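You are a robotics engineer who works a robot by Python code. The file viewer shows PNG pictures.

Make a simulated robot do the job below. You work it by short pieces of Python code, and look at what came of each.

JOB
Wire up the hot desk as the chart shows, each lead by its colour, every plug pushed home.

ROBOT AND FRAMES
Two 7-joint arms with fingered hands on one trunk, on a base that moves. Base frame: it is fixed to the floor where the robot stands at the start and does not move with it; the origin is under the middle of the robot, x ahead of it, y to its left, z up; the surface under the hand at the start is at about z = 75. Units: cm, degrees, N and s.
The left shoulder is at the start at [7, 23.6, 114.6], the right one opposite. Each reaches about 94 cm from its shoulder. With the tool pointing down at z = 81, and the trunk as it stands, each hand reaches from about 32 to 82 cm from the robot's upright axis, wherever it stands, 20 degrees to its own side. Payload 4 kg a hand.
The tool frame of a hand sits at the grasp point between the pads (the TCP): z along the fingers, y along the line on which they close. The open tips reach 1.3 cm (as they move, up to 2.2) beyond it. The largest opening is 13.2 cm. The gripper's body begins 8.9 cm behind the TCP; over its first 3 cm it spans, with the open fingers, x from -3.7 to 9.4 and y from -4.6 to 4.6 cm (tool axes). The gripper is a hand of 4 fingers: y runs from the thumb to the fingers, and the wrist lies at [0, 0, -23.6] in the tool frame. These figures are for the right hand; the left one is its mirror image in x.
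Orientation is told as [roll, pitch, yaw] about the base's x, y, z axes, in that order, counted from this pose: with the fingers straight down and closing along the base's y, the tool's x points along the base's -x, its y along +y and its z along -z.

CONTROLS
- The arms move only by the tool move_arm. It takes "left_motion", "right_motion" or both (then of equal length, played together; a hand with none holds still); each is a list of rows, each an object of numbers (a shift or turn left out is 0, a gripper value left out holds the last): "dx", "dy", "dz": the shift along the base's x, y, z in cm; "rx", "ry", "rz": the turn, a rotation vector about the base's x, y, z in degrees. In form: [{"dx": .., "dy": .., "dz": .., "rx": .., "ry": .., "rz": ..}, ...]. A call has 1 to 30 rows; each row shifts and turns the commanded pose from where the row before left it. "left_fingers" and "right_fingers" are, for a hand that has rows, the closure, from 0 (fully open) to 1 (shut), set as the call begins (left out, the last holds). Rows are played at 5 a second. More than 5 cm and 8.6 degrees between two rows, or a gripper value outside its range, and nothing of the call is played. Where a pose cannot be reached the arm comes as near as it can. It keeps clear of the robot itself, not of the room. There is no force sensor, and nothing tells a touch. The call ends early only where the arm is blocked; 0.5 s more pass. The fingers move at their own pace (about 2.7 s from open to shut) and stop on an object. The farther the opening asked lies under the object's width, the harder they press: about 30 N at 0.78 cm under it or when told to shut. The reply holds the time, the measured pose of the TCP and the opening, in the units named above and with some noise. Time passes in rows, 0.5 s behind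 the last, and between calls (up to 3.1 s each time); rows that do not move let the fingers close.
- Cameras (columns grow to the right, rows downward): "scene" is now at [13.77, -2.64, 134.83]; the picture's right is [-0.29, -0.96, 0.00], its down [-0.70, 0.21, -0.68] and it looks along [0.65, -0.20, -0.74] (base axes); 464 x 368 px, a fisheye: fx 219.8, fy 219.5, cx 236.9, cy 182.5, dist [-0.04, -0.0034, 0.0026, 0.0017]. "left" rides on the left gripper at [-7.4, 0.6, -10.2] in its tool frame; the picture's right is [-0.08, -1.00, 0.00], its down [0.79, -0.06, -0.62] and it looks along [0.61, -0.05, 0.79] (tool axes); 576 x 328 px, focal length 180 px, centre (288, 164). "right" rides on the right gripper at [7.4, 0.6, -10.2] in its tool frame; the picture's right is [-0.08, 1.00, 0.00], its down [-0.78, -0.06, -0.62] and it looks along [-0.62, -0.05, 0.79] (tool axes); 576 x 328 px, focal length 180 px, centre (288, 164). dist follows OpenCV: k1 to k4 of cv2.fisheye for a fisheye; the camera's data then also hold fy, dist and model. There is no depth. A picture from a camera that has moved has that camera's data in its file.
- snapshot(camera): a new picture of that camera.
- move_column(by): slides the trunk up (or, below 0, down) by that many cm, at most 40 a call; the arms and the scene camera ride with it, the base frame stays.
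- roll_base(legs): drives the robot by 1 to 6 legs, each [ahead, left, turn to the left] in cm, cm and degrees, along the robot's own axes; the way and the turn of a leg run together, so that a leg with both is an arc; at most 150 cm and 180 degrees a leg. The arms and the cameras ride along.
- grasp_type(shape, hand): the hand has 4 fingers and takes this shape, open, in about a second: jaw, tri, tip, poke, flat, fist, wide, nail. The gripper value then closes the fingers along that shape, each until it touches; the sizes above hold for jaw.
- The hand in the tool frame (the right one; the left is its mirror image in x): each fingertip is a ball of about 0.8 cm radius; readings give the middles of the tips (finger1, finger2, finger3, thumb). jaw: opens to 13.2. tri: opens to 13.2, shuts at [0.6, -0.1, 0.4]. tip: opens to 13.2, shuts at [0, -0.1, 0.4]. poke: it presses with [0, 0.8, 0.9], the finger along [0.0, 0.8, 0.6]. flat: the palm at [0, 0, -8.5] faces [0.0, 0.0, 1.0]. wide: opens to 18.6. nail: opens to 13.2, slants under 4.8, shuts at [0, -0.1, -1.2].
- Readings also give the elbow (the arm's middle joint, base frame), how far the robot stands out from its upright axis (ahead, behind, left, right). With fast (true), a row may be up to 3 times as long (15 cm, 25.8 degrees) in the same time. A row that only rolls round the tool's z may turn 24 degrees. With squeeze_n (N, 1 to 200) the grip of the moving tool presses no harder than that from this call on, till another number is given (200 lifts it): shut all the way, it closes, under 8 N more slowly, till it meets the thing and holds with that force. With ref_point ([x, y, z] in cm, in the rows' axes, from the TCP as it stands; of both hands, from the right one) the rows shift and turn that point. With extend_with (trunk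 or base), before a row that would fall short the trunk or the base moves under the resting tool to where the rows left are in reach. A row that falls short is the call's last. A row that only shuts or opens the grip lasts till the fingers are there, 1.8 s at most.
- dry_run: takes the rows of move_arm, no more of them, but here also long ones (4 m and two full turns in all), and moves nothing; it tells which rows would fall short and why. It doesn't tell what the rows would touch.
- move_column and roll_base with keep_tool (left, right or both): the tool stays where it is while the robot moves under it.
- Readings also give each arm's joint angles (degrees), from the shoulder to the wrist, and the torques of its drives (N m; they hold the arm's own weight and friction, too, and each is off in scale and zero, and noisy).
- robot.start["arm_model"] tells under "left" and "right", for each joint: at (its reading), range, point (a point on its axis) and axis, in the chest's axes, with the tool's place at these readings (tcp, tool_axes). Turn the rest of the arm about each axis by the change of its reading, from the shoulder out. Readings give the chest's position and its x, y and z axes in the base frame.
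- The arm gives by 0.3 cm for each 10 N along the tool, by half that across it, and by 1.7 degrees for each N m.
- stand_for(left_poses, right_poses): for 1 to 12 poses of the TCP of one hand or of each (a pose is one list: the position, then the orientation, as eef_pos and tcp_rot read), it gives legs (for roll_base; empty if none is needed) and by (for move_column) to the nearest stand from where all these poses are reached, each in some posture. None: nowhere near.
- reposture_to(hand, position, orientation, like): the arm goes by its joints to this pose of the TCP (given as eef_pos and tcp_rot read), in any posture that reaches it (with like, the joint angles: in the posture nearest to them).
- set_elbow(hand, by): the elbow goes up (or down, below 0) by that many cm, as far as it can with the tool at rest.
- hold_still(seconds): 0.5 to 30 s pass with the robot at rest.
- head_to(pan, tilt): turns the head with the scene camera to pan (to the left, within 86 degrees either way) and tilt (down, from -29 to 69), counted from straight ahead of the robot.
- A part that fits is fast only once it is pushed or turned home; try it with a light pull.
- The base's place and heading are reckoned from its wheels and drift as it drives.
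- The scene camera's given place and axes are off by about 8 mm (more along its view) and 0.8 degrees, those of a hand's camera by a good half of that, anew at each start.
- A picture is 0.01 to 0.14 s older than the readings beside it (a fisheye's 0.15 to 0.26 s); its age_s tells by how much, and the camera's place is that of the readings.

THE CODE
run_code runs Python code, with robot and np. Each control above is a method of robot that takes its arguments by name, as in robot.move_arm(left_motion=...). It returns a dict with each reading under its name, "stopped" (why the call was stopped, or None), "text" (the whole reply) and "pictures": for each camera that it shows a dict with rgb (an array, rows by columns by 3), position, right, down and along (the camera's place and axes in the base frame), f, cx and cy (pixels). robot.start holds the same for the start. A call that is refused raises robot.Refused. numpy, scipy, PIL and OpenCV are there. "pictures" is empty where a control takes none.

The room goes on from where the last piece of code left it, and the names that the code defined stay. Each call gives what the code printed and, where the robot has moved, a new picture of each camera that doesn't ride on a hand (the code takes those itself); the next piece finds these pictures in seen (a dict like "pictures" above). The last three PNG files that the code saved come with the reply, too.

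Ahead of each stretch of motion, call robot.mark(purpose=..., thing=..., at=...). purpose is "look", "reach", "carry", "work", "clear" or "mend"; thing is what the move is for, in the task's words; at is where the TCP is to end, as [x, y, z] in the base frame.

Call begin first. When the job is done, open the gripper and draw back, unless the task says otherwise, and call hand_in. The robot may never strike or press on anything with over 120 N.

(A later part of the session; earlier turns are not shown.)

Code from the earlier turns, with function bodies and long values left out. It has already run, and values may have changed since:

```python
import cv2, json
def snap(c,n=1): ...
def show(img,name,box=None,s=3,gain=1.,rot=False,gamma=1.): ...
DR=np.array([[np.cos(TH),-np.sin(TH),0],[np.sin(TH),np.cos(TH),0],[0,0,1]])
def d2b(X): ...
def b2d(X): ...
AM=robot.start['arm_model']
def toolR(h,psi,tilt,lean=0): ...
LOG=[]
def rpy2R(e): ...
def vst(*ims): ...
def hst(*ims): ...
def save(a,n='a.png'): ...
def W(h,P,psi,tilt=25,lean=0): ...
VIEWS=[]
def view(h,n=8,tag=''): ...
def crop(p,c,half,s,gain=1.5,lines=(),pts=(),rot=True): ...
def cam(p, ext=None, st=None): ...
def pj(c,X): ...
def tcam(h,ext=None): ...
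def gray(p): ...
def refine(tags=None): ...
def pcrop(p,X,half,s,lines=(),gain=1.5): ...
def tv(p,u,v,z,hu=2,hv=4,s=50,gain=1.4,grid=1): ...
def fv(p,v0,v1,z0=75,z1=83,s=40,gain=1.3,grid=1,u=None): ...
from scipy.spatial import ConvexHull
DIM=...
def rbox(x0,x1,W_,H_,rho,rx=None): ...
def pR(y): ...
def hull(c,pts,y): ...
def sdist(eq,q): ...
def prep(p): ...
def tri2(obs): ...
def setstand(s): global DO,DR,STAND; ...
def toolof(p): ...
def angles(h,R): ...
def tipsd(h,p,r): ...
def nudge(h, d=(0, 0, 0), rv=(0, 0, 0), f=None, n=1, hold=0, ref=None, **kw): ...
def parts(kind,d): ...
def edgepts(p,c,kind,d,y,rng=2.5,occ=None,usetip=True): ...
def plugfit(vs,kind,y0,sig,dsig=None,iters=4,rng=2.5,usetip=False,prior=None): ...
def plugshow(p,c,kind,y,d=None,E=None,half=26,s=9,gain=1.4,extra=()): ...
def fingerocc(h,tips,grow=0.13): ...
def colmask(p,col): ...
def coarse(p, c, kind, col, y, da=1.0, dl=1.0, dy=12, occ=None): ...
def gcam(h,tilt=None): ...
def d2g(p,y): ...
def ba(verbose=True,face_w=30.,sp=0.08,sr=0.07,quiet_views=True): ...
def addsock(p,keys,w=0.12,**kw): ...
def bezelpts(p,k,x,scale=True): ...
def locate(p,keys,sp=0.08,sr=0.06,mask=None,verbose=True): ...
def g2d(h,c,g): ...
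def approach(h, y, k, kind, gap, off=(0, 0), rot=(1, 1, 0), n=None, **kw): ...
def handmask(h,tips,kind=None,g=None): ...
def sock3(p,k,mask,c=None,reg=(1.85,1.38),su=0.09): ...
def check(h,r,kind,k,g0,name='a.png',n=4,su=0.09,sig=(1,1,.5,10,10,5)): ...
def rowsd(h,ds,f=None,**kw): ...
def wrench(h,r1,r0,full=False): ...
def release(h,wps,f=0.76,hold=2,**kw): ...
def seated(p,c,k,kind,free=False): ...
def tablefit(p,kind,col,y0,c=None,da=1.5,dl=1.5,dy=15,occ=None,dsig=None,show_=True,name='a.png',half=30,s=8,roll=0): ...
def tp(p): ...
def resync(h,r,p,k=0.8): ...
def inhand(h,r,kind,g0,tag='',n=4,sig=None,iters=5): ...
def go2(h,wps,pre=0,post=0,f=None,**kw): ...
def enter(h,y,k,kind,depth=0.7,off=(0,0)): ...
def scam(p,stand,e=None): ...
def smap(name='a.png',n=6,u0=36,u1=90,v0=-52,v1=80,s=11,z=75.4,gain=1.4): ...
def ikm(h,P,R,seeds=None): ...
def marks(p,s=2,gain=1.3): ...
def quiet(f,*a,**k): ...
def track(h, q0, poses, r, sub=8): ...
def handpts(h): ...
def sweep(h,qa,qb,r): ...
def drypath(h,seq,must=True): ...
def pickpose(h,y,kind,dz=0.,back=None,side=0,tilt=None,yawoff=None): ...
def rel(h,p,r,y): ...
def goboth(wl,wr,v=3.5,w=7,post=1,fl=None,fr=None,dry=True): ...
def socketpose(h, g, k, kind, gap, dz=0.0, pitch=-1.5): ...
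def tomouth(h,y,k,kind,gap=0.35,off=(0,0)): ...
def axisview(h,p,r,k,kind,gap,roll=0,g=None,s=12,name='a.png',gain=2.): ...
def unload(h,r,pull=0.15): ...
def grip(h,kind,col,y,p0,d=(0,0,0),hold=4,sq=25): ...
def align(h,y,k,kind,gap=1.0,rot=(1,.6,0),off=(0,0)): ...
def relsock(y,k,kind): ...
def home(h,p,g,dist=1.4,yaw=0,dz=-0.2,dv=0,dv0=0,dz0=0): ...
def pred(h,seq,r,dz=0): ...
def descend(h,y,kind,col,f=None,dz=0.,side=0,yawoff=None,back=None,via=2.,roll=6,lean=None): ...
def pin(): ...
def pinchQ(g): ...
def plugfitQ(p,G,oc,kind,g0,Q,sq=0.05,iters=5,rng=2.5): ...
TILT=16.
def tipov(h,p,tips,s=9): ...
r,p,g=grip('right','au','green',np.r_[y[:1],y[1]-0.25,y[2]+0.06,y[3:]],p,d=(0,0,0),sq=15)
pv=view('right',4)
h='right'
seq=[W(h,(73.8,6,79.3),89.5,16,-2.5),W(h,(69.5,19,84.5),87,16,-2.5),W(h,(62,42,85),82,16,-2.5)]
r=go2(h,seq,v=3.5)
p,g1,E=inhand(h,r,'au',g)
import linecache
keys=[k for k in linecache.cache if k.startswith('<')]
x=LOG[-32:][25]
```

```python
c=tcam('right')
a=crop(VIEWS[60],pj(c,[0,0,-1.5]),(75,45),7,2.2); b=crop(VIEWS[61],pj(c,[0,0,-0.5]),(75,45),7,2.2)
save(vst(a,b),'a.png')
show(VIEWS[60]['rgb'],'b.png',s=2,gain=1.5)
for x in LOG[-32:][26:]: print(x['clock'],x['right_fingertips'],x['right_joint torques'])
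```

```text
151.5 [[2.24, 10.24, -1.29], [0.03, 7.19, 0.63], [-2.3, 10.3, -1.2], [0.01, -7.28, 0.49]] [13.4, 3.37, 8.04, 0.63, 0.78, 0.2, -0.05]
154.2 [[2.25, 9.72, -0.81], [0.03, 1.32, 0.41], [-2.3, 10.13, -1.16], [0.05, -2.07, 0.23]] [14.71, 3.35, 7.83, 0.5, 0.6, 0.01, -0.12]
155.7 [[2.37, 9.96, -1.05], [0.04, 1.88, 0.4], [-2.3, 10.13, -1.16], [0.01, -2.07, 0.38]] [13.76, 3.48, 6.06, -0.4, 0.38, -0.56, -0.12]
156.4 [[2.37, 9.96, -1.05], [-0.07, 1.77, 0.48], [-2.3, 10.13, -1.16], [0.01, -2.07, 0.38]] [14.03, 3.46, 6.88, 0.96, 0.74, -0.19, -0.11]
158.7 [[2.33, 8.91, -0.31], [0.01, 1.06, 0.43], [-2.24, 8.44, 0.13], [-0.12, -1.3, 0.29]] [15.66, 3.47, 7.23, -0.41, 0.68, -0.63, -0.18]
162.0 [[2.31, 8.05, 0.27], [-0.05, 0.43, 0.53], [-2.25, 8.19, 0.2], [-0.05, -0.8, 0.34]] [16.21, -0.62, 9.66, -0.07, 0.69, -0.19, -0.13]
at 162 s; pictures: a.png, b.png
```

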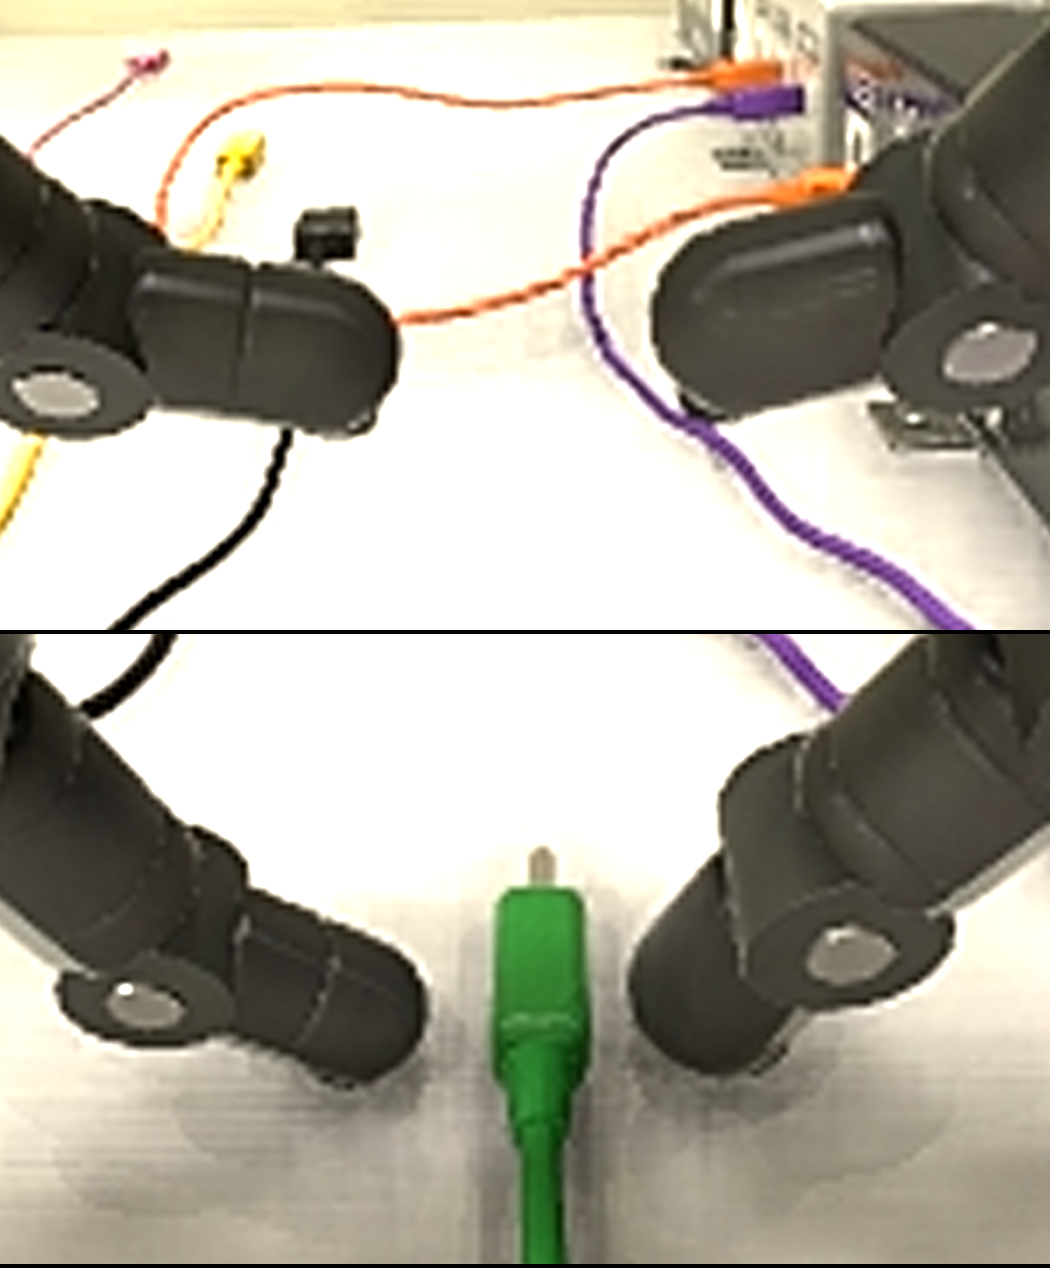

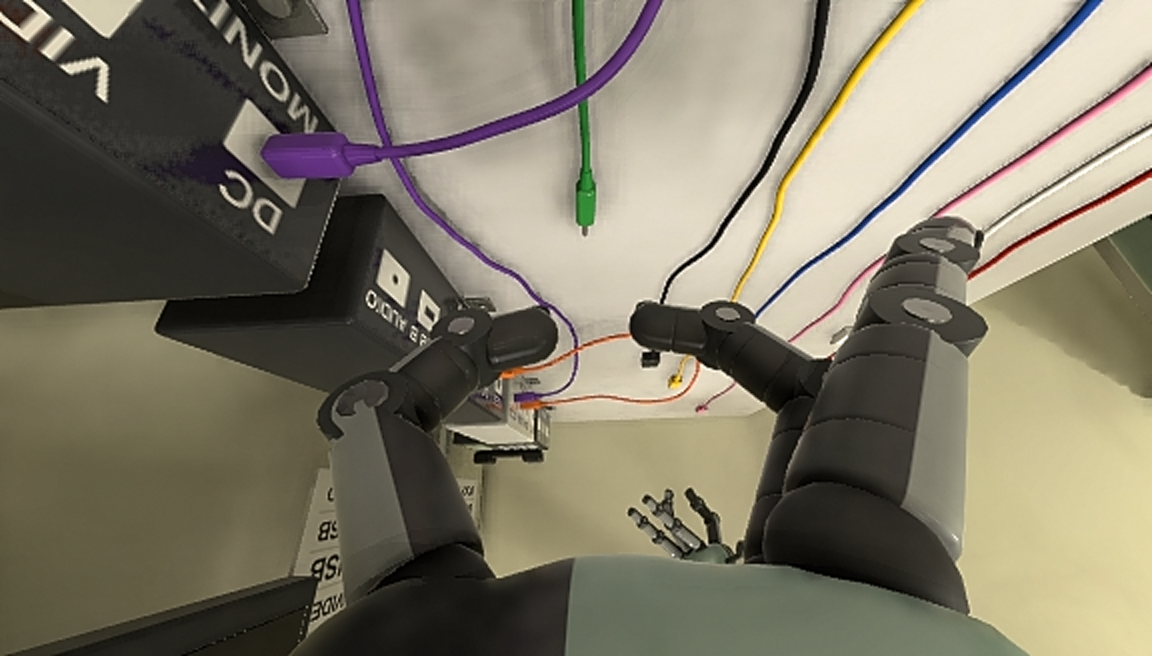

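```python
SH={'right':'tip','left':'tip'}; PZS={'tip':0.45,'nail':-1.15}; PZ=0.45
def pin(): t=np.radians(TILT); return np.array([PZ*np.sin(t),-PZ*np.cos(t)-0.05])
DRS={'tip':([0,1.9,-1.3],[0,-1.3,-1.6],[0,3.6,-4.3],[0,-3.0,-4.3]),'nail':([0,2.3,-0.6],[0,-2.0,-0.8],[0,4.2,-3.0],[0,-3.9,-3.0])}
SPH=np.array([[np.cos(a)*np.cos(b),np.sin(a)*np.cos(b),np.sin(b)] for a in np.linspace(0,6.28,16) for b in np.linspace(-1.5,1.5,9)])
def fingerocc(h,tips,grow=0.13):
    c=tcam(h); F,T=np.array(tips[1],float),np.array(tips[3],float); eqs=[]; D=DRS[SH[h]]
    for C,r_,dr in [(F,0.79,D[0]),(T,0.97,D[1])]:
        uv=pj(c,np.r_[C+SPH*(r_+grow),C+dr+SPH*(r_+grow)]); eqs.append(ConvexHull(uv).equations)
    return lambda q: (sdist(eqs[0],q)<0)|(sdist(eqs[1],q)<0)
def handmask(h,tips,kind=None,g=None):
    m=np.zeros((328,576),np.uint8); c=tcam(h); F,T=np.array(tips[1],float),np.array(tips[3],float); D=DRS[SH[h]]
    def fill(uv): cv2.fillConvexPoly(m,cv2.convexHull(np.round(uv*16).astype(np.int32)),1,8,4)
    for C,r_,dr,dr2 in [(F,0.8,D[0],D[2]),(T,0.98,D[1],D[3])]:
        fill(pj(c,np.r_[C+SPH*(r_+.12),C+dr+SPH*(r_+.25)])); fill(pj(c,np.r_[C+dr2+SPH*(r_+.4),C+dr+SPH*(r_+.25)]))
    if g is not None:
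        mm=m.copy(); m[:]=0
        for x in parts(kind,DIM[kind])[:3]: fill(pj(gcam(h),x@pR(g).T+g[:3]))
        m=cv2.dilate(m,np.ones((5,5),np.uint8))|mm
    return m>0
h='right'; TILT=5.; r0=LOG[-1]
seq=[W(h,(70,20,85),86,10),W(h,(74.4,4.0,80.5),90,TILT)]
drypath(h,seq+[W(h,(74.4,4.0,74.8),90,TILT)]); pred(h,seq+[W(h,(74.4,4.0,74.8),90,TILT),W(h,(62,42,84),85,TILT),W(h,(78,6.2,78.5),3,TILT),W(h,(83.5,6.2,78),10,TILT)],r0)
robot.mark(purpose='mend',thing='green lead',at=list(d2b((74.4,4.0,80.5))))
r=robot.grasp_type(shape='nail',hand='right'); LOG.append(r); SH[h]='nail'; PZ=PZS['nail']
r=go2(h,seq,f=0.84,v=3.5,post=1)
p=view(h,6); tp(p)
y=tablefit(p,'au','green',[74.6,6.4,0,90,0,0],1.5,1.5,15,occ=fingerocc(h,r[h+'_fingertips']))
```

```text
every row is in reach
   [70. 20. 85.] [  82.   24. -104.  110.  -66.  -14.    6.] err 0.0 margin 18.0 elbow [ 72. -13. 123.]
   [74.  4. 80.] [  82.   43. -111.  109.  -61.  -13.  -18.] err 0.0 margin 23.0 elbow [ 68. -24. 124.]
   [74.  4. 75.] [  76.   40. -114.  102.  -55.  -15.  -23.] err 0.0 margin 29.0 elbow [ 68. -22. 120.]
   [62. 42. 84.] [  77.  -19. -101.   74.  -75.  -11.   16.] err 0.0 margin 4.0 elbow [ 67.  12. 121.]
   [78.  6. 78.] [ 69.  36. -96.  99. -72. -24.  66.] err 0.0 margin 12.0 elbow [ 69. -20. 118.]
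   [84.  6. 78.] [ 71.  33. -97.  87. -69. -18.  50.] err 0.0 margin 15.0 elbow [ 69. -18. 118.]
t 166.4 None rows 15 pos [74.22  3.8  80.92] err [-0.18 -0.2   0.42] ang [90.   5.1  0.2] w 2.09 q [83.0, 43.0, -112.0, 110.0, -61.0, -12.0, -17.0] tips [[2.3, 9.67, -0.68], [0.02, 1.91, -1.13], [-2.32, 10.09, -1.1], [-0.02, -1.94, -1.17]]
   tool [74.26  3.85 80.83] [90.   5.1  0.1] cmd [74.4  4.  80.5]
Traceback (most recent call last):
  File "code112", line 27, in <module>
    y=tablefit(p,'au','green',[74.6,6.4,0,90,0,0],1.5,1.5,15,occ=fingerocc(h,r[h+'_fingertips']))
  File "code47", line 7, in tablefit
    if da>0: y=coarse(p,c,kind,col,y,da,dl,dy,occ)
               ~~~~~~^^^^^^^^^^^^^^^^^^^^^^^^^^^^^
  File "code31", line 68, in coarse
    c0=pj(c,y[:3]+pR(y)@[-1.7,0,0]); R_=60; x0,y0=int(c0[0])-R_,int(c0[1])-R_
  File "code22", line 13, in pj
    x=(np.asarray(X,float)-c[0])@c[1]; return np.stack([287.5+180*x[...,0]/x[...,2],163.5+180*x[...,1]/x[...,2]],-1)
                           ~^^^
TypeError: 'float' object is not subscriptable
at 166 s; pictures: scene
```

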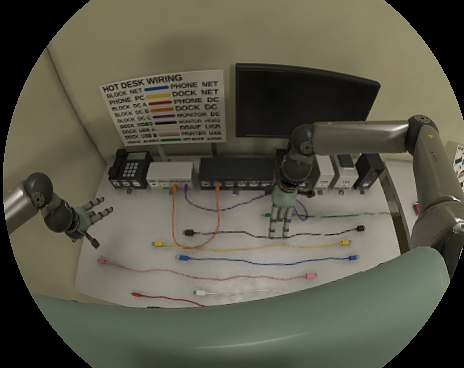

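```python
y=tablefit(p,'au','green',[74.6,6.4,0,90,0,0],da=1.5,dl=1.5,dy=15,occ=fingerocc(h,r[h+'_fingertips']),roll=8)
show(p['rgb'],'b.png',s=2,gain=1.4)
```

```text
on table [74.71  6.45 75.53 85.54  0.   -0.14] (76, 0.154)
at 166 s; pictures: a.png, b.png
```

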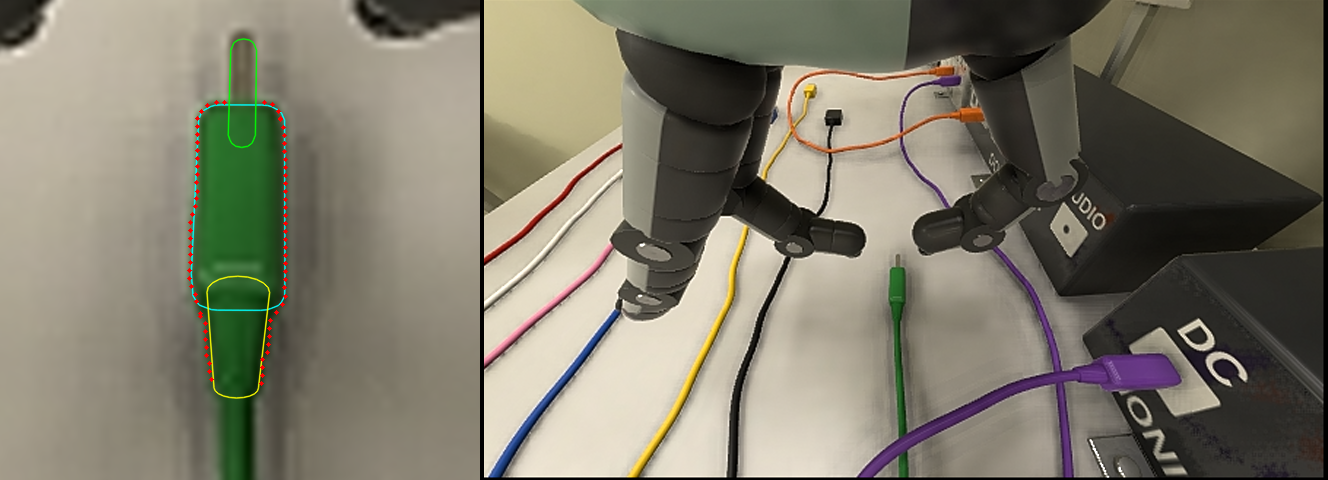

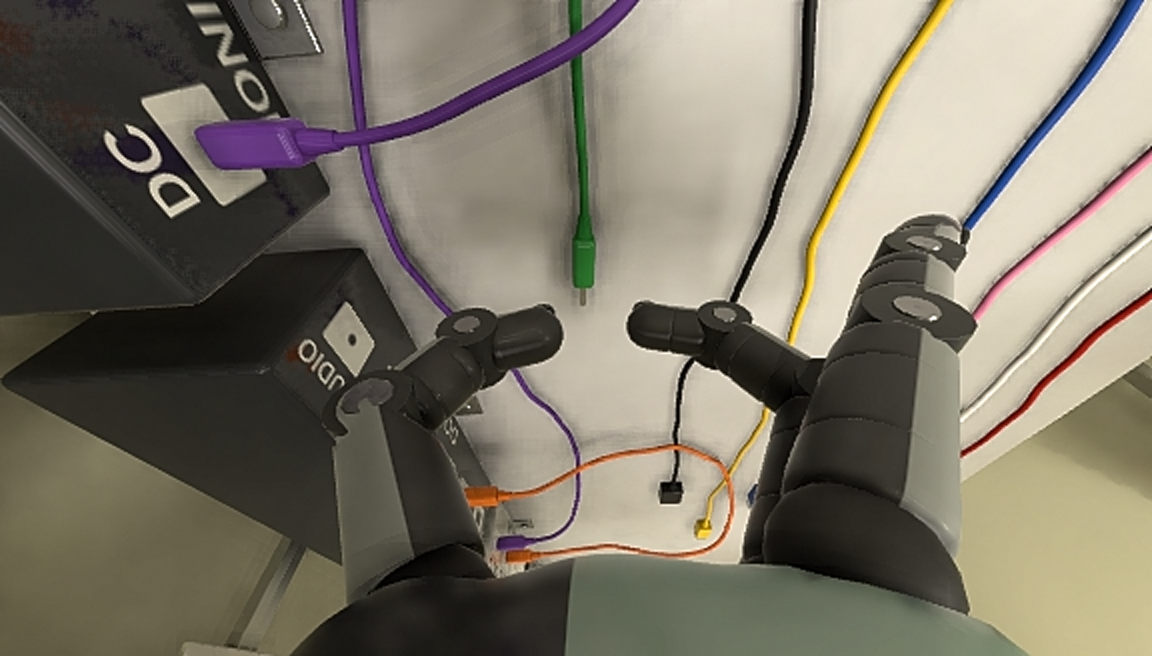

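```python
ZPS={'tip':76.42,'nail':74.62}
def pickpose(h,y,kind,dz=0.,back=None,side=0,tilt=None,yawoff=None):
    tilt=TILT if tilt is None else tilt; yo=(3 if h=='right' else -3) if yawoff is None else yawoff
    f=np.array([np.cos(np.radians(y[3])),np.sin(np.radians(y[3])),0]); l=np.array([-f[1],f[0],0]); R=toolR(h,y[3]+yo,tilt)
    P=np.array(y[:3])-f*(back or DIM[kind][0]-0.40)+side*l; P=P-R[:,2]*PZS[SH[h]]+R[:,1]*(0.1 if SH[h]=='tip' else 0.08); P[2]=ZPS[SH[h]]+dz
    return P,y[3]+yo,tilt
TILT=3.
robot.mark(purpose='reach',thing='green lead',at=list(d2b(pickpose(h,y,'au',back=1.85)[0])))
r,p,y2=descend(h,y,'au','green',back=1.85,lean=1.0,via=1.8)
print(r['right_joint torques'],LOG[-2]['right_joint torques']); wrench(h,r,LOG[-2])
```

```text
t 168.1 None rows 6 pos [74.55  4.69 74.86] err [0.06 0.02 0.24] ang [88.6  3.1  1. ] w 2.08 q [77.0, 37.0, -114.0, 101.0, -58.0, -14.0, -19.0] tips [[2.34, 10.08, -1.05], [0.02, 1.91, -1.13], [-2.32, 10.09, -1.1], [-0.02, -1.94, -1.17]]
   tool [74.53  4.66 74.7 ] [88.7  3.1  1. ] cmd [74.49  4.66 74.62]
   plug [74.63  6.43 75.42 86.13  0.   -0.25] (96, 0.36)
   tips rel. plug [[-4.6, 9.93, 0.38], [-1.93, 1.86, 0.44], [0.04, 10.14, 0.68], [-1.73, -1.98, 0.41]]
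[16.91, 3.42, 7.37, 0.83, 0.21, -0.16, -0.04] [16.27, 2.08, 7.82, 0.51, 0.11, -0.16, -0.06]
   push force (desk) [ 0.1 -0.   0.9] res [ 0.28  1.32 -0.69  0.29  0.09  0.01  0.02]
at 168 s; pictures: scene, a.png
```

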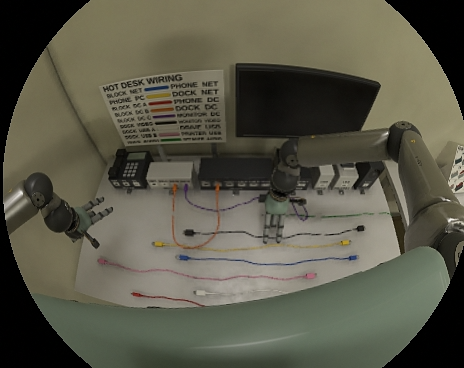

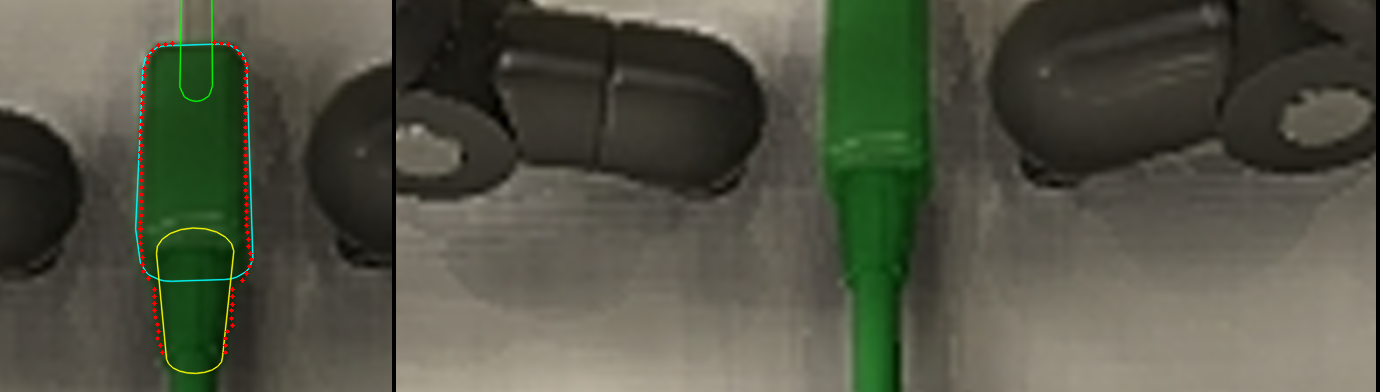

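```python
rf=r
r=rowsd(h,[(0,0,-0.25),(0,0,-0.2),(0,0,0)]); wrench(h,r,rf)
p=view(h,6); tp(p); oc_=fingerocc(h,r[h+'_fingertips'])
y2,d,E,q=plugfit([(p,cam(p),oc_)],'au',y2,[1,1,0.1,10,0,6],None,iters=6); print(y2.round(2),q); rel(h,p,r,y2)
save(hst(plugshow(p,cam(p),'au',y2,d,E[0],half=28,s=7),crop(p,pj(gcam(h),[0,0,.5]),(70,28),7,1.7)))
```

```text
t 169.1 None pos [74.7   4.62 74.75] err [ 0.21 -0.04  0.58] ang [88.6  3.2  0.7] w 2.19 tips [[2.34, 10.08, -1.05], [-0.05, 1.73, -1.14], [-2.32, 10.09, -1.1], [0.04, -1.98, -1.34]] tq [14.0, 2.86, 5.91, 0.58, 0.22, 0.08, -0.13]
   push force (desk) [-0.8  0.7 -6.6] res [-0.06 -0.18  0.26 -0.22 -0.02  0.04 -0.09]
   tool [74.48  4.79 74.51] [88.5  3.1  0.8] cmd [74.49  4.66 74.17]
[74.54  6.55 75.36 85.97  0.   -0.23] (97, 0.331)
   tips rel. plug [[-4.6, 9.89, 0.21], [-1.85, 1.65, 0.31], [0.05, 10.1, 0.52], [-1.79, -2.07, 0.45]]
at 169 s; pictures: scene, a.png
```

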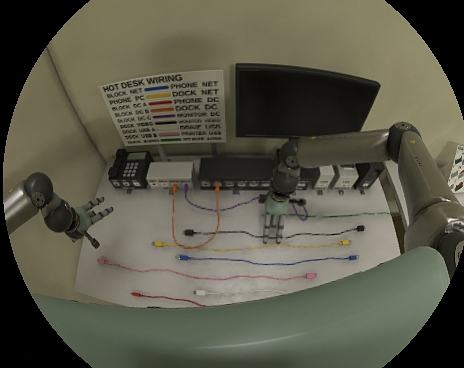

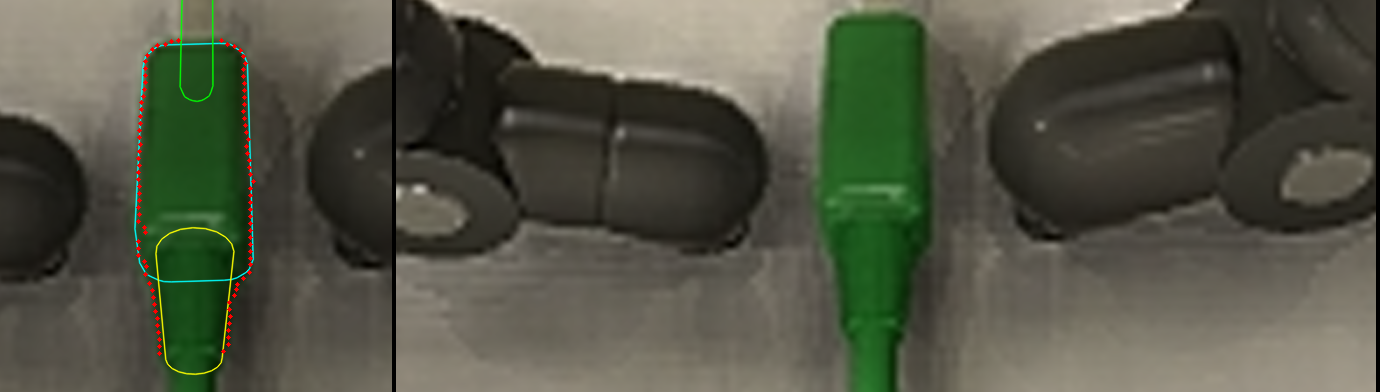

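```python
r=nudge(h,rv=(0,-1.0,0),f=1.0,n=1,hold=6,squeeze_n=5); print(r['right_fingertips']); wrench(h,r,rf)
p1=view(h,6); tp(p1)
save(vst(crop(p,pj(gcam(h),[0,0,.5]),(60,28),9,1.9),crop(p1,pj(gcam(h),[0,0,.5]),(60,28),9,1.9)))
```

```text
t 170.7 None pos [74.31  4.56 74.5 ] err [-0.18 -0.1   0.33] ang [88.7  3.1  1. ] w 0.88 tips [0.02, 0.99, -1.14] [0.01, -1.43, -1.28] tq [16.0, 2.99, 6.89, -1.21, 0.45, -1.19, -0.12]
[[2.37, 9.85, -0.94], [0.02, 0.99, -1.14], [-2.35, 9.71, -0.75], [0.01, -1.43, -1.28]]
   push force (desk) [ 4.  -0.  -7.3] res [-0.29 -1.07  0.41  0.11 -0.07 -0.09 -0.08]
   tool [74.36  4.67 74.6 ] [88.7  3.   1. ] cmd [74.49  4.66 74.17]
at 171 s; pictures: scene, a.png
```

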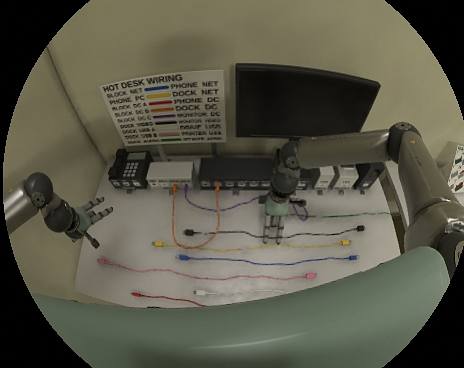

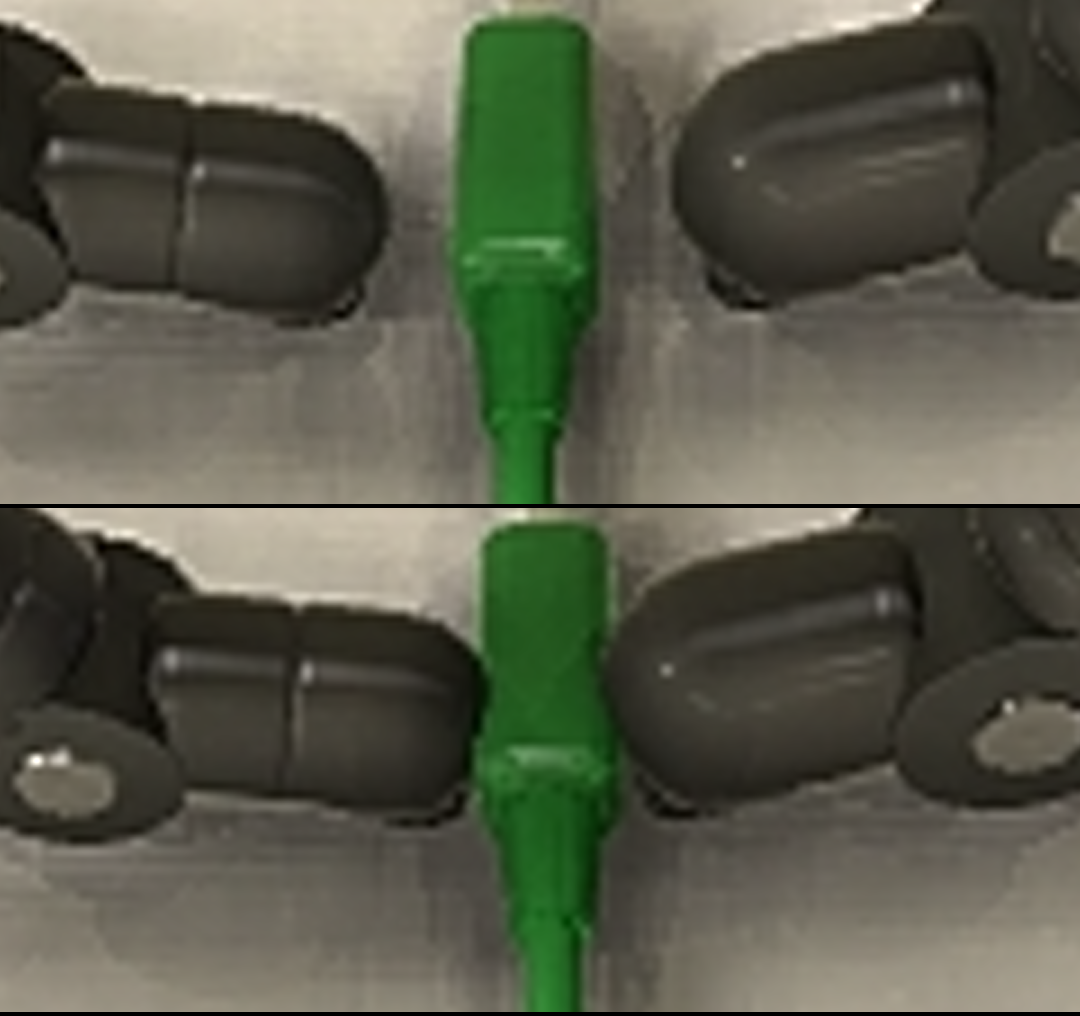

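```python
robot.mark(purpose='mend',thing='green lead',at=list(d2b((62,42,84))))
r=rowsd(h,[(0,0,0.8)]*4)
p2=view(h,4); tp(p2)
save(vst(crop(p1,pj(gcam(h),[0,0,.5]),(60,28),9,1.9),crop(p2,pj(gcam(h),[0,0,.5]),(60,28),9,1.9)))
```

```text
t 171.9 None pos [74.66  4.5  77.69] err [ 0.17 -0.16  0.32] ang [88.6  3.2  0. ] w 0.87 tips [[2.31, 8.33, 0.05], [0.02, 0.99, -1.14], [-2.33, 8.36, 0.1], [0.01, -1.43, -1.28]] tq [17.0, 2.14, 7.97, 0.36, 0.12, -0.05, -0.07]
   tool [74.57  4.55 77.49] [88.7  3.2  0. ] cmd [74.49  4.66 77.37]
at 172 s; pictures: scene, a.png
```

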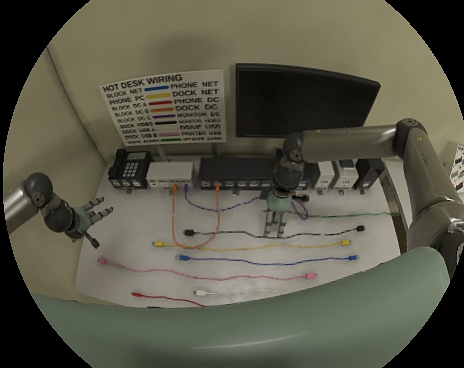

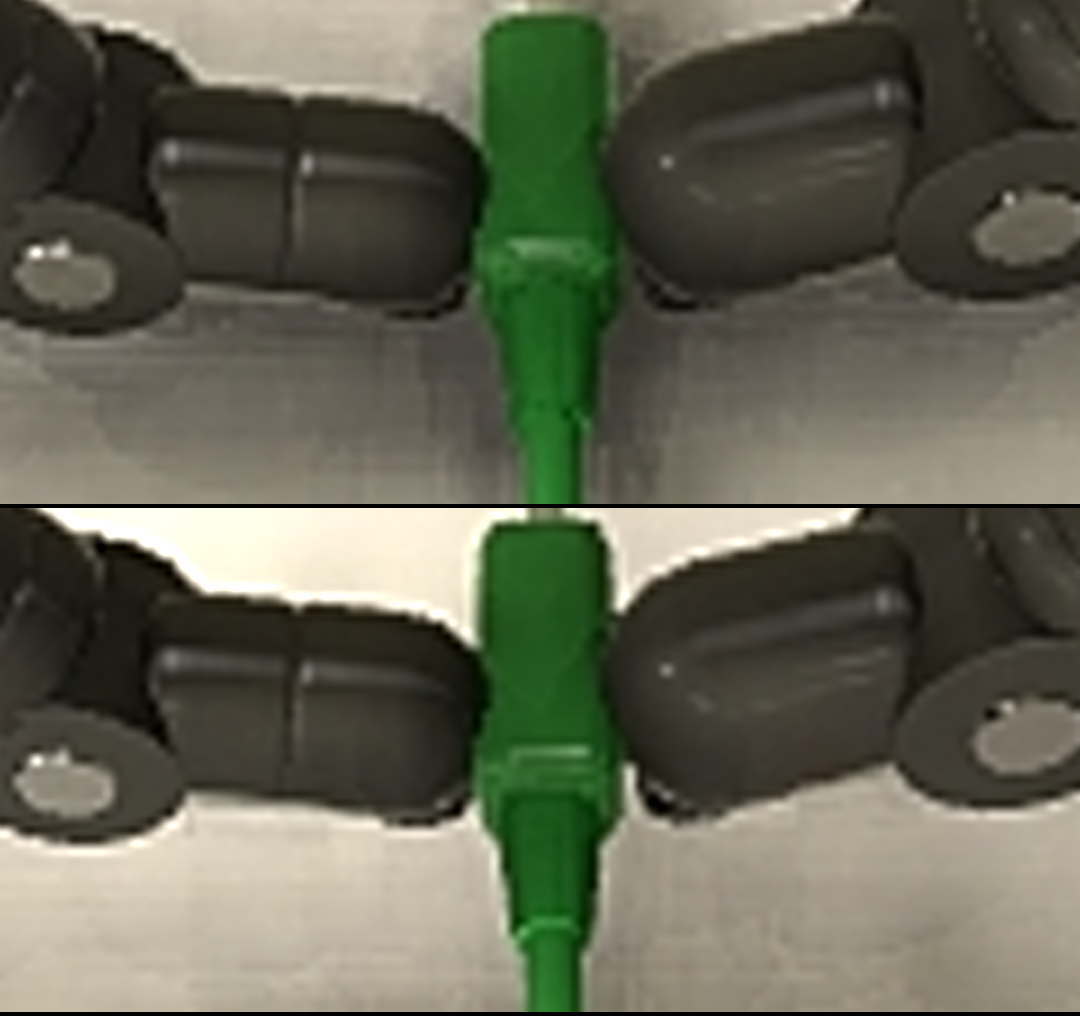

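```python
seq=[W(h,(72.5,10,81.5),88,6),W(h,(68.5,22,83.2),87,10),W(h,(62,42,83.5),84,15)]
drypath(h,seq)
r=go2(h,seq,v=3.0)
p3=view(h,4); tp(p3)
save(vst(crop(p2,pj(gcam(h),[0,0,.5]),(60,28),9,1.9),crop(p3,pj(gcam(h),[0,0,.5]),(60,28),9,1.9)),'b.png')
ps=smap('a.png',n=3); show(p3['rgb'],'c.png',s=2,gain=1.4)
```

```text
every row is in reach
t 175.6 None rows 16 pos [61.96 42.06 83.78] err [-0.04  0.06  0.28] ang [84.2 14.9 -0.1] w 0.0 q [77.0, -11.0, -102.0, 86.0, -65.0, -18.0, 18.0] tips [[2.31, 9.63, -0.65], [-0.01, 0.47, -1.05], [-2.26, 9.62, -0.75], [0.01, -0.92, -1.12]]
   tool [62.05 42.1  83.63] [84.  14.8 -0.2] cmd [62.  42.  83.5]
at 177 s; pictures: scene, b.png, a.png, c.png
```

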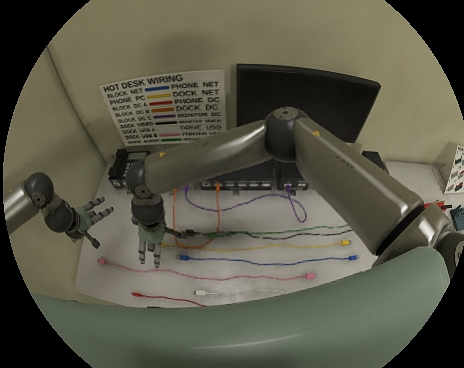

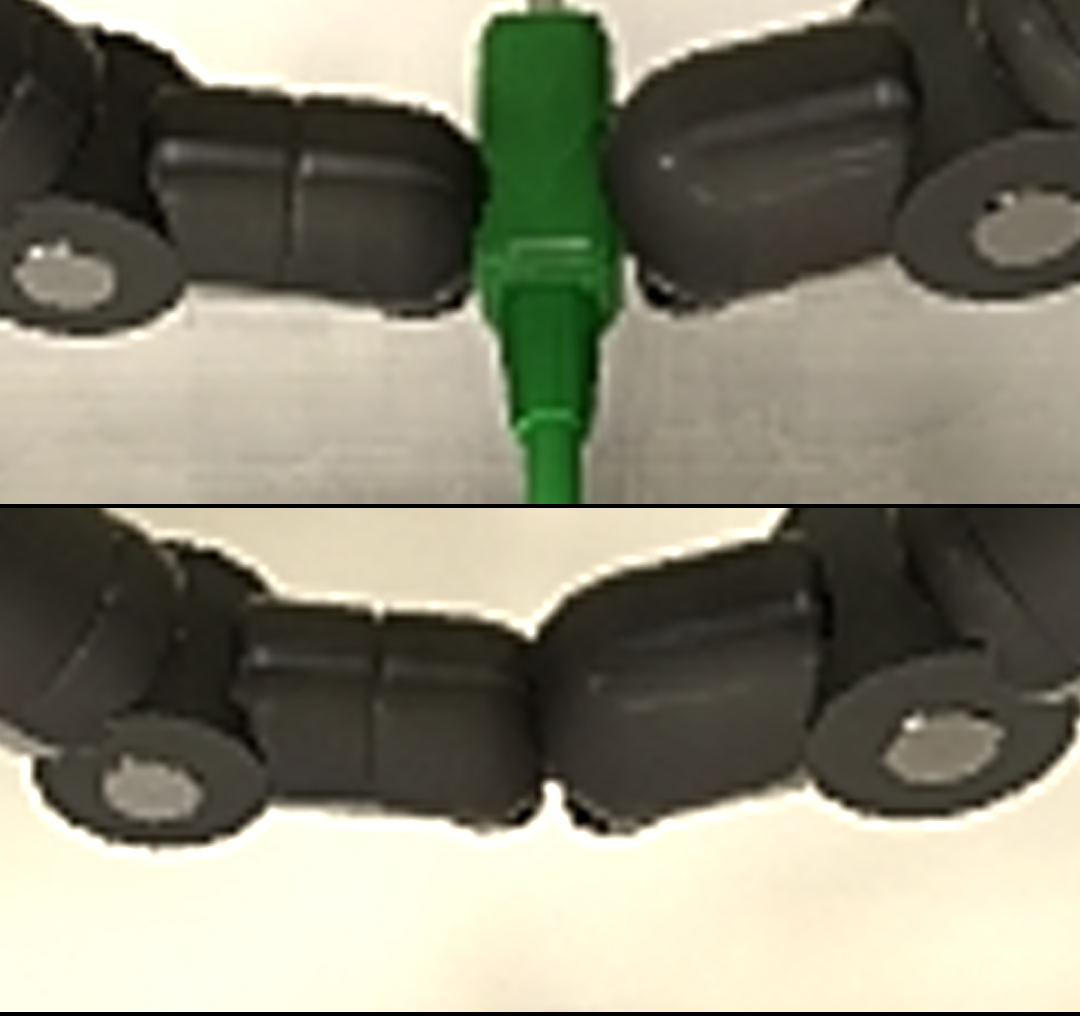

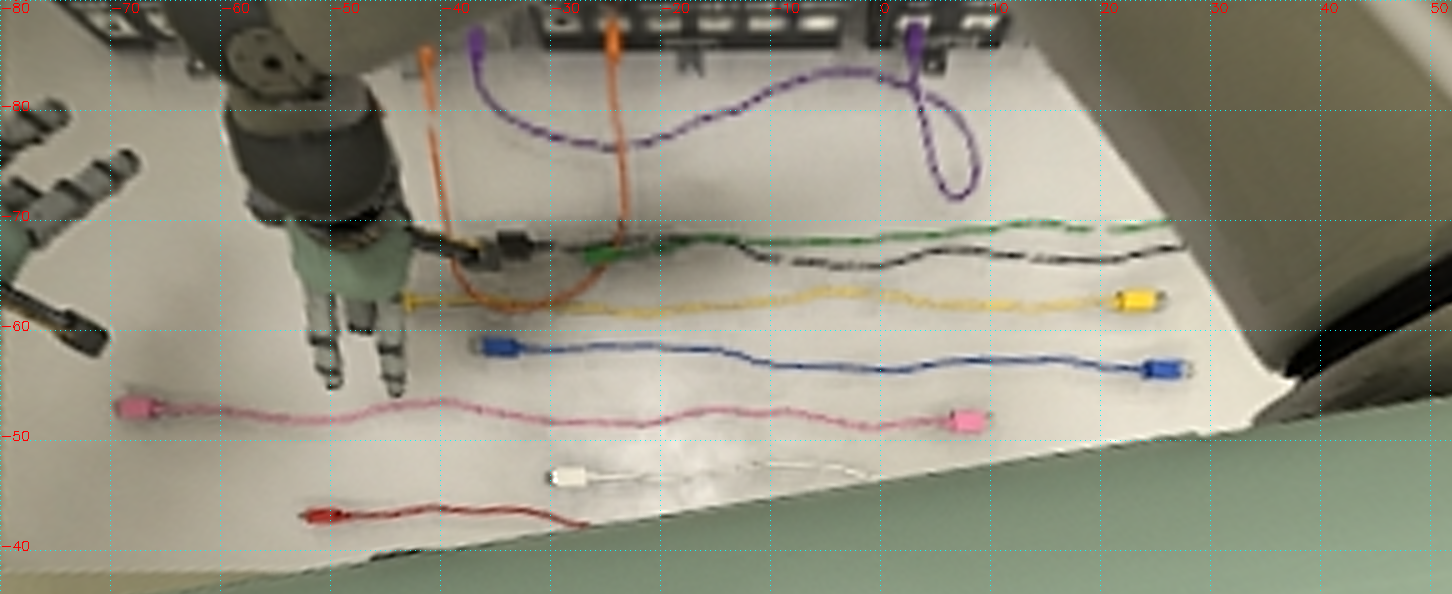

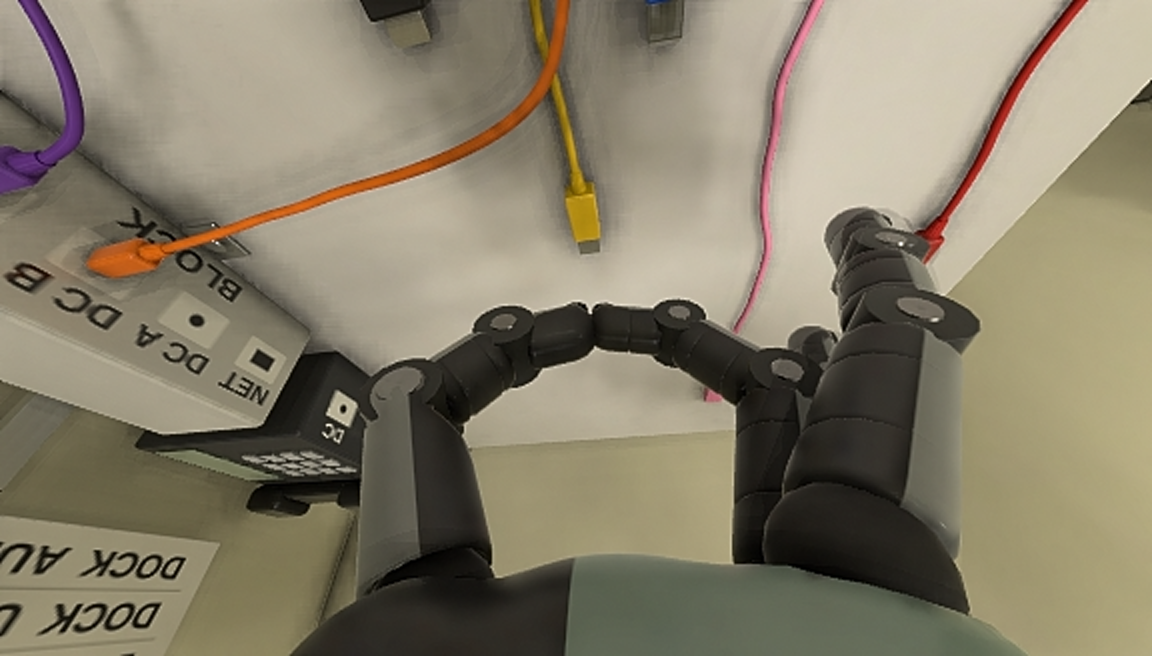

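```python
ps=snap('scene',8); show(ps['rgb'],'a.png',box=(300,150,464,300),s=7,gain=1.5); show(ps['rgb'],'b.png',box=(150,190,290,280),s=8,gain=1.4)
pl=view('left',4); show(pl['rgb'],'c.png',s=2,gain=1.4)
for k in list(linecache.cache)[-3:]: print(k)
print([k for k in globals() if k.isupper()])
```

```text
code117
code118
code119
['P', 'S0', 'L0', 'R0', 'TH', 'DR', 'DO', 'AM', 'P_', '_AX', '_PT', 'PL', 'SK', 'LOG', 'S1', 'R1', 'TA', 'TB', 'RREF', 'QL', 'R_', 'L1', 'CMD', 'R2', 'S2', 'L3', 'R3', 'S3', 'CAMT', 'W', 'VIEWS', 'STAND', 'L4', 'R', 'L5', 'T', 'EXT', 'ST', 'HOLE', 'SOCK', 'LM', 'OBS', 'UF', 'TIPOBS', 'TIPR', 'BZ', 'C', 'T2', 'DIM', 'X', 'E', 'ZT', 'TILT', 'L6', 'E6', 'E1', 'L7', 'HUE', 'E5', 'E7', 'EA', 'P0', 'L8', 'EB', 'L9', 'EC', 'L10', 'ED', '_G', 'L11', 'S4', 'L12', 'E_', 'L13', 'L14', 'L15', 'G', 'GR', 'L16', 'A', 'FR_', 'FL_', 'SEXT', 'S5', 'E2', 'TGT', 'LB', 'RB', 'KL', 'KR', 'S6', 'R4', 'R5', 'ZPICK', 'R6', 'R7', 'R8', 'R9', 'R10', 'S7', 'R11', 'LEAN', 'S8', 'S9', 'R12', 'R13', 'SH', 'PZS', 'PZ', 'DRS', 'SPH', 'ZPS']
at 177 s; pictures: a.png, b.png, c.png
```

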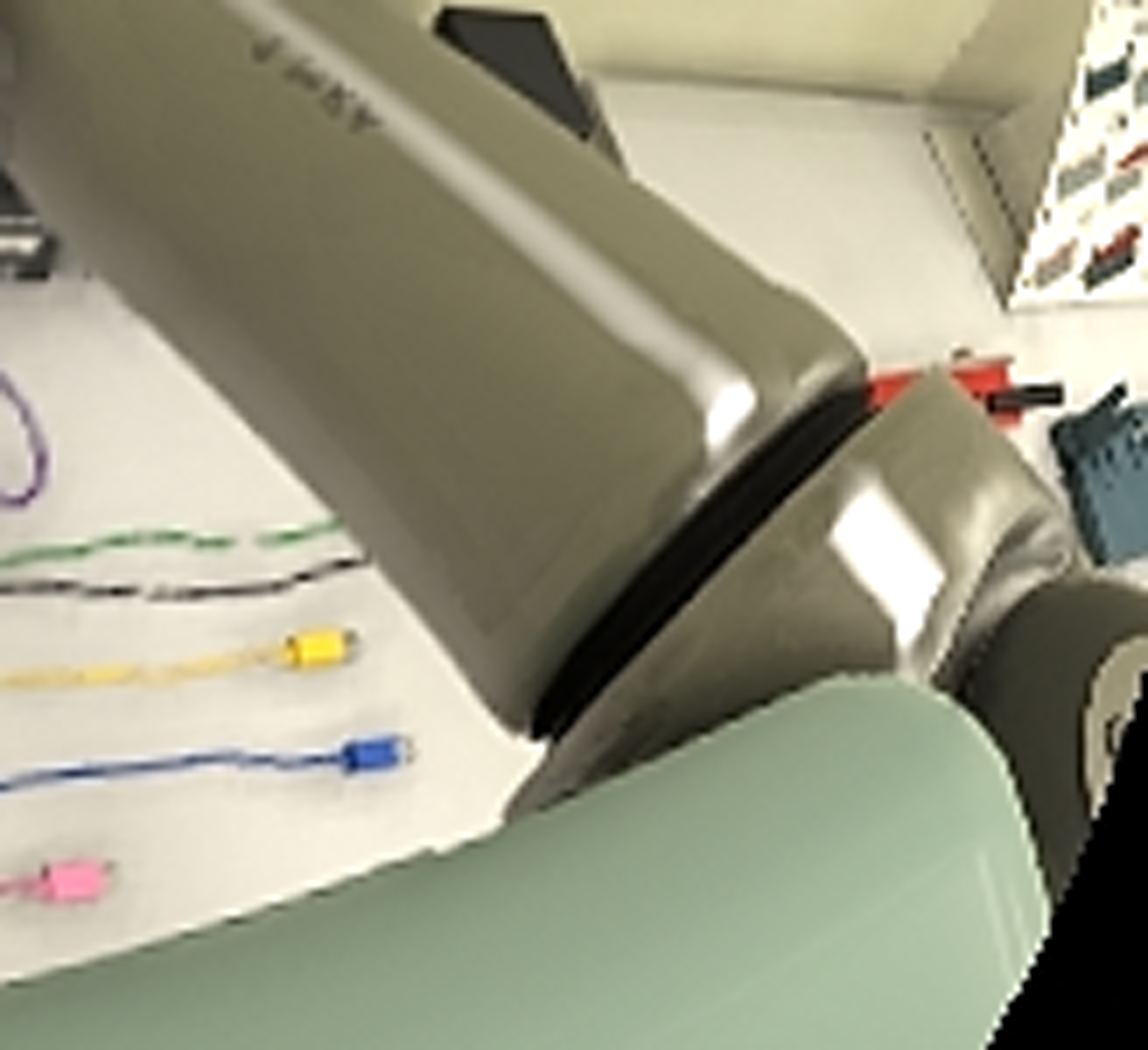

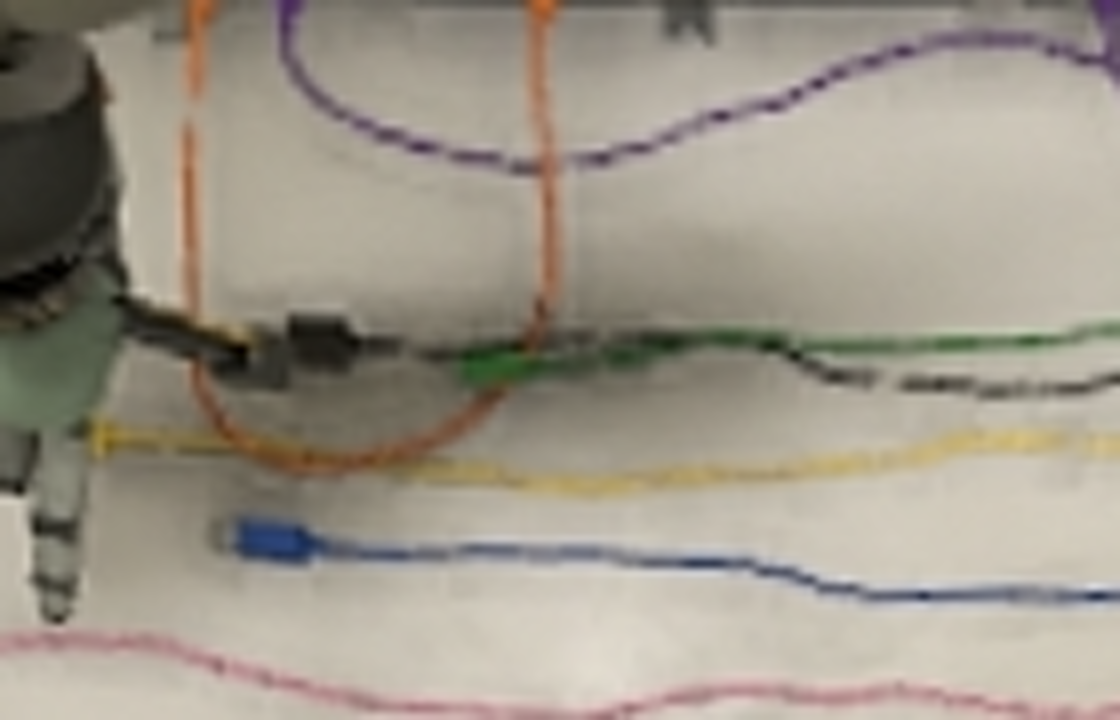

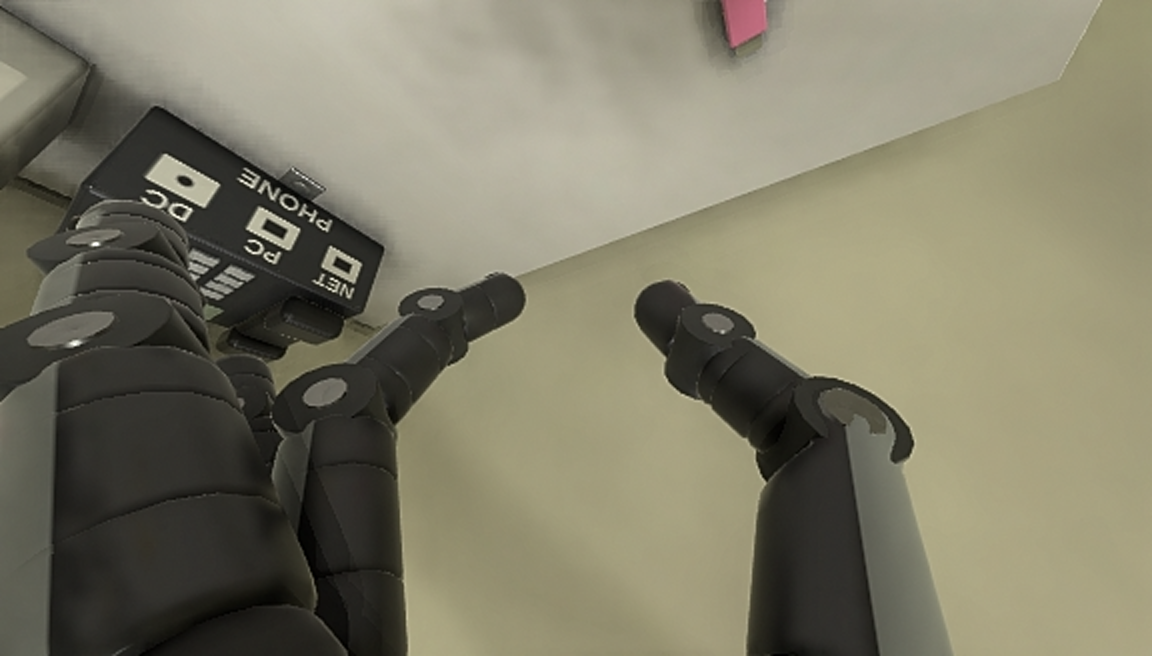

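```python
r0=LOG[-1]
for tl in (5,15):
  seq=[W(h,(66,15,88),35,15),W(h,(68,-15,88),-35,12),W(h,(71,-42,84),-88,tl)]
  drypath(h,seq+[W(h,(72,-50,75),-90,tl)],must=False); pred(h,seq+[W(h,(72,-50,75),-90,tl),W(h,(75,-40,80),-30,tl),W(h,(83.4,-37.4,78),9,16)],r0)
print(AM['right']['range'])
```

```text
every row is in reach
   [66. 15. 88.] [  80.   27. -100.  130.  -80.  -31.   75.] err 0.0 margin 4.0 elbow [ 71. -15. 122.]
   [ 68. -15.  88.] [  81.   75. -103.  136.  -79.  -28.  103.] err 0.0 margin 5.0 elbow [ 55. -37. 126.]
   [ 71. -42.  84.] [  79.   92. -104.   92.  -66.   -5.   97.] err 0.0 margin 18.0 elbow [ 45. -41. 127.]
   [ 72. -50.  75.] [  68.   79. -113.   65.  -47.    9.   90.] err 0.0 margin 34.0 elbow [ 51. -39. 124.]
   [ 75. -40.  80.] [  79.   86. -111.   87.  -54.   -2.   40.] err 0.0 margin 30.0 elbow [ 49. -40. 126.]
   [ 83. -37.  78.] [  77.   79. -114.   80.  -37.    3.    3.] err 0.0 margin 33.0 elbow [ 52. -38. 125.]
every row is in reach
   [66. 15. 88.] [  80.   27. -100.  130.  -80.  -31.   75.] err 0.0 margin 4.0 elbow [ 71. -15. 122.]
   [ 68. -15.  88.] [  81.   75. -103.  136.  -79.  -28.  103.] err 0.0 margin 5.0 elbow [ 55. -37. 126.]
   [ 71. -42.  84.] [  79.   90. -105.   97.  -68.  -18.  104.] err 0.0 margin 16.0 elbow [ 46. -41. 127.]
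   [ 72. -50.  75.] [  69.   80. -113.   73.  -48.   -6.   95.] err 0.0 margin 34.0 elbow [ 51. -39. 124.]
   [ 75. -40.  80.] [  75.   91. -111.   96.  -44.  -13.   41.] err 0.0 margin 36.0 elbow [ 45. -41. 127.]
   [ 83. -37.  78.] [  75.   79. -112.   80.  -37.    3.    3.] err 0.0 margin 35.0 elbow [ 52. -39. 125.]
[[-66.0, 170.0], [-23.0, 147.0], [-147.0, 147.0], [2.0, 144.0], [-84.0, 84.0], [-115.0, 115.0], [-172.0, 172.0]]
at 177 s; pictures: scene
```

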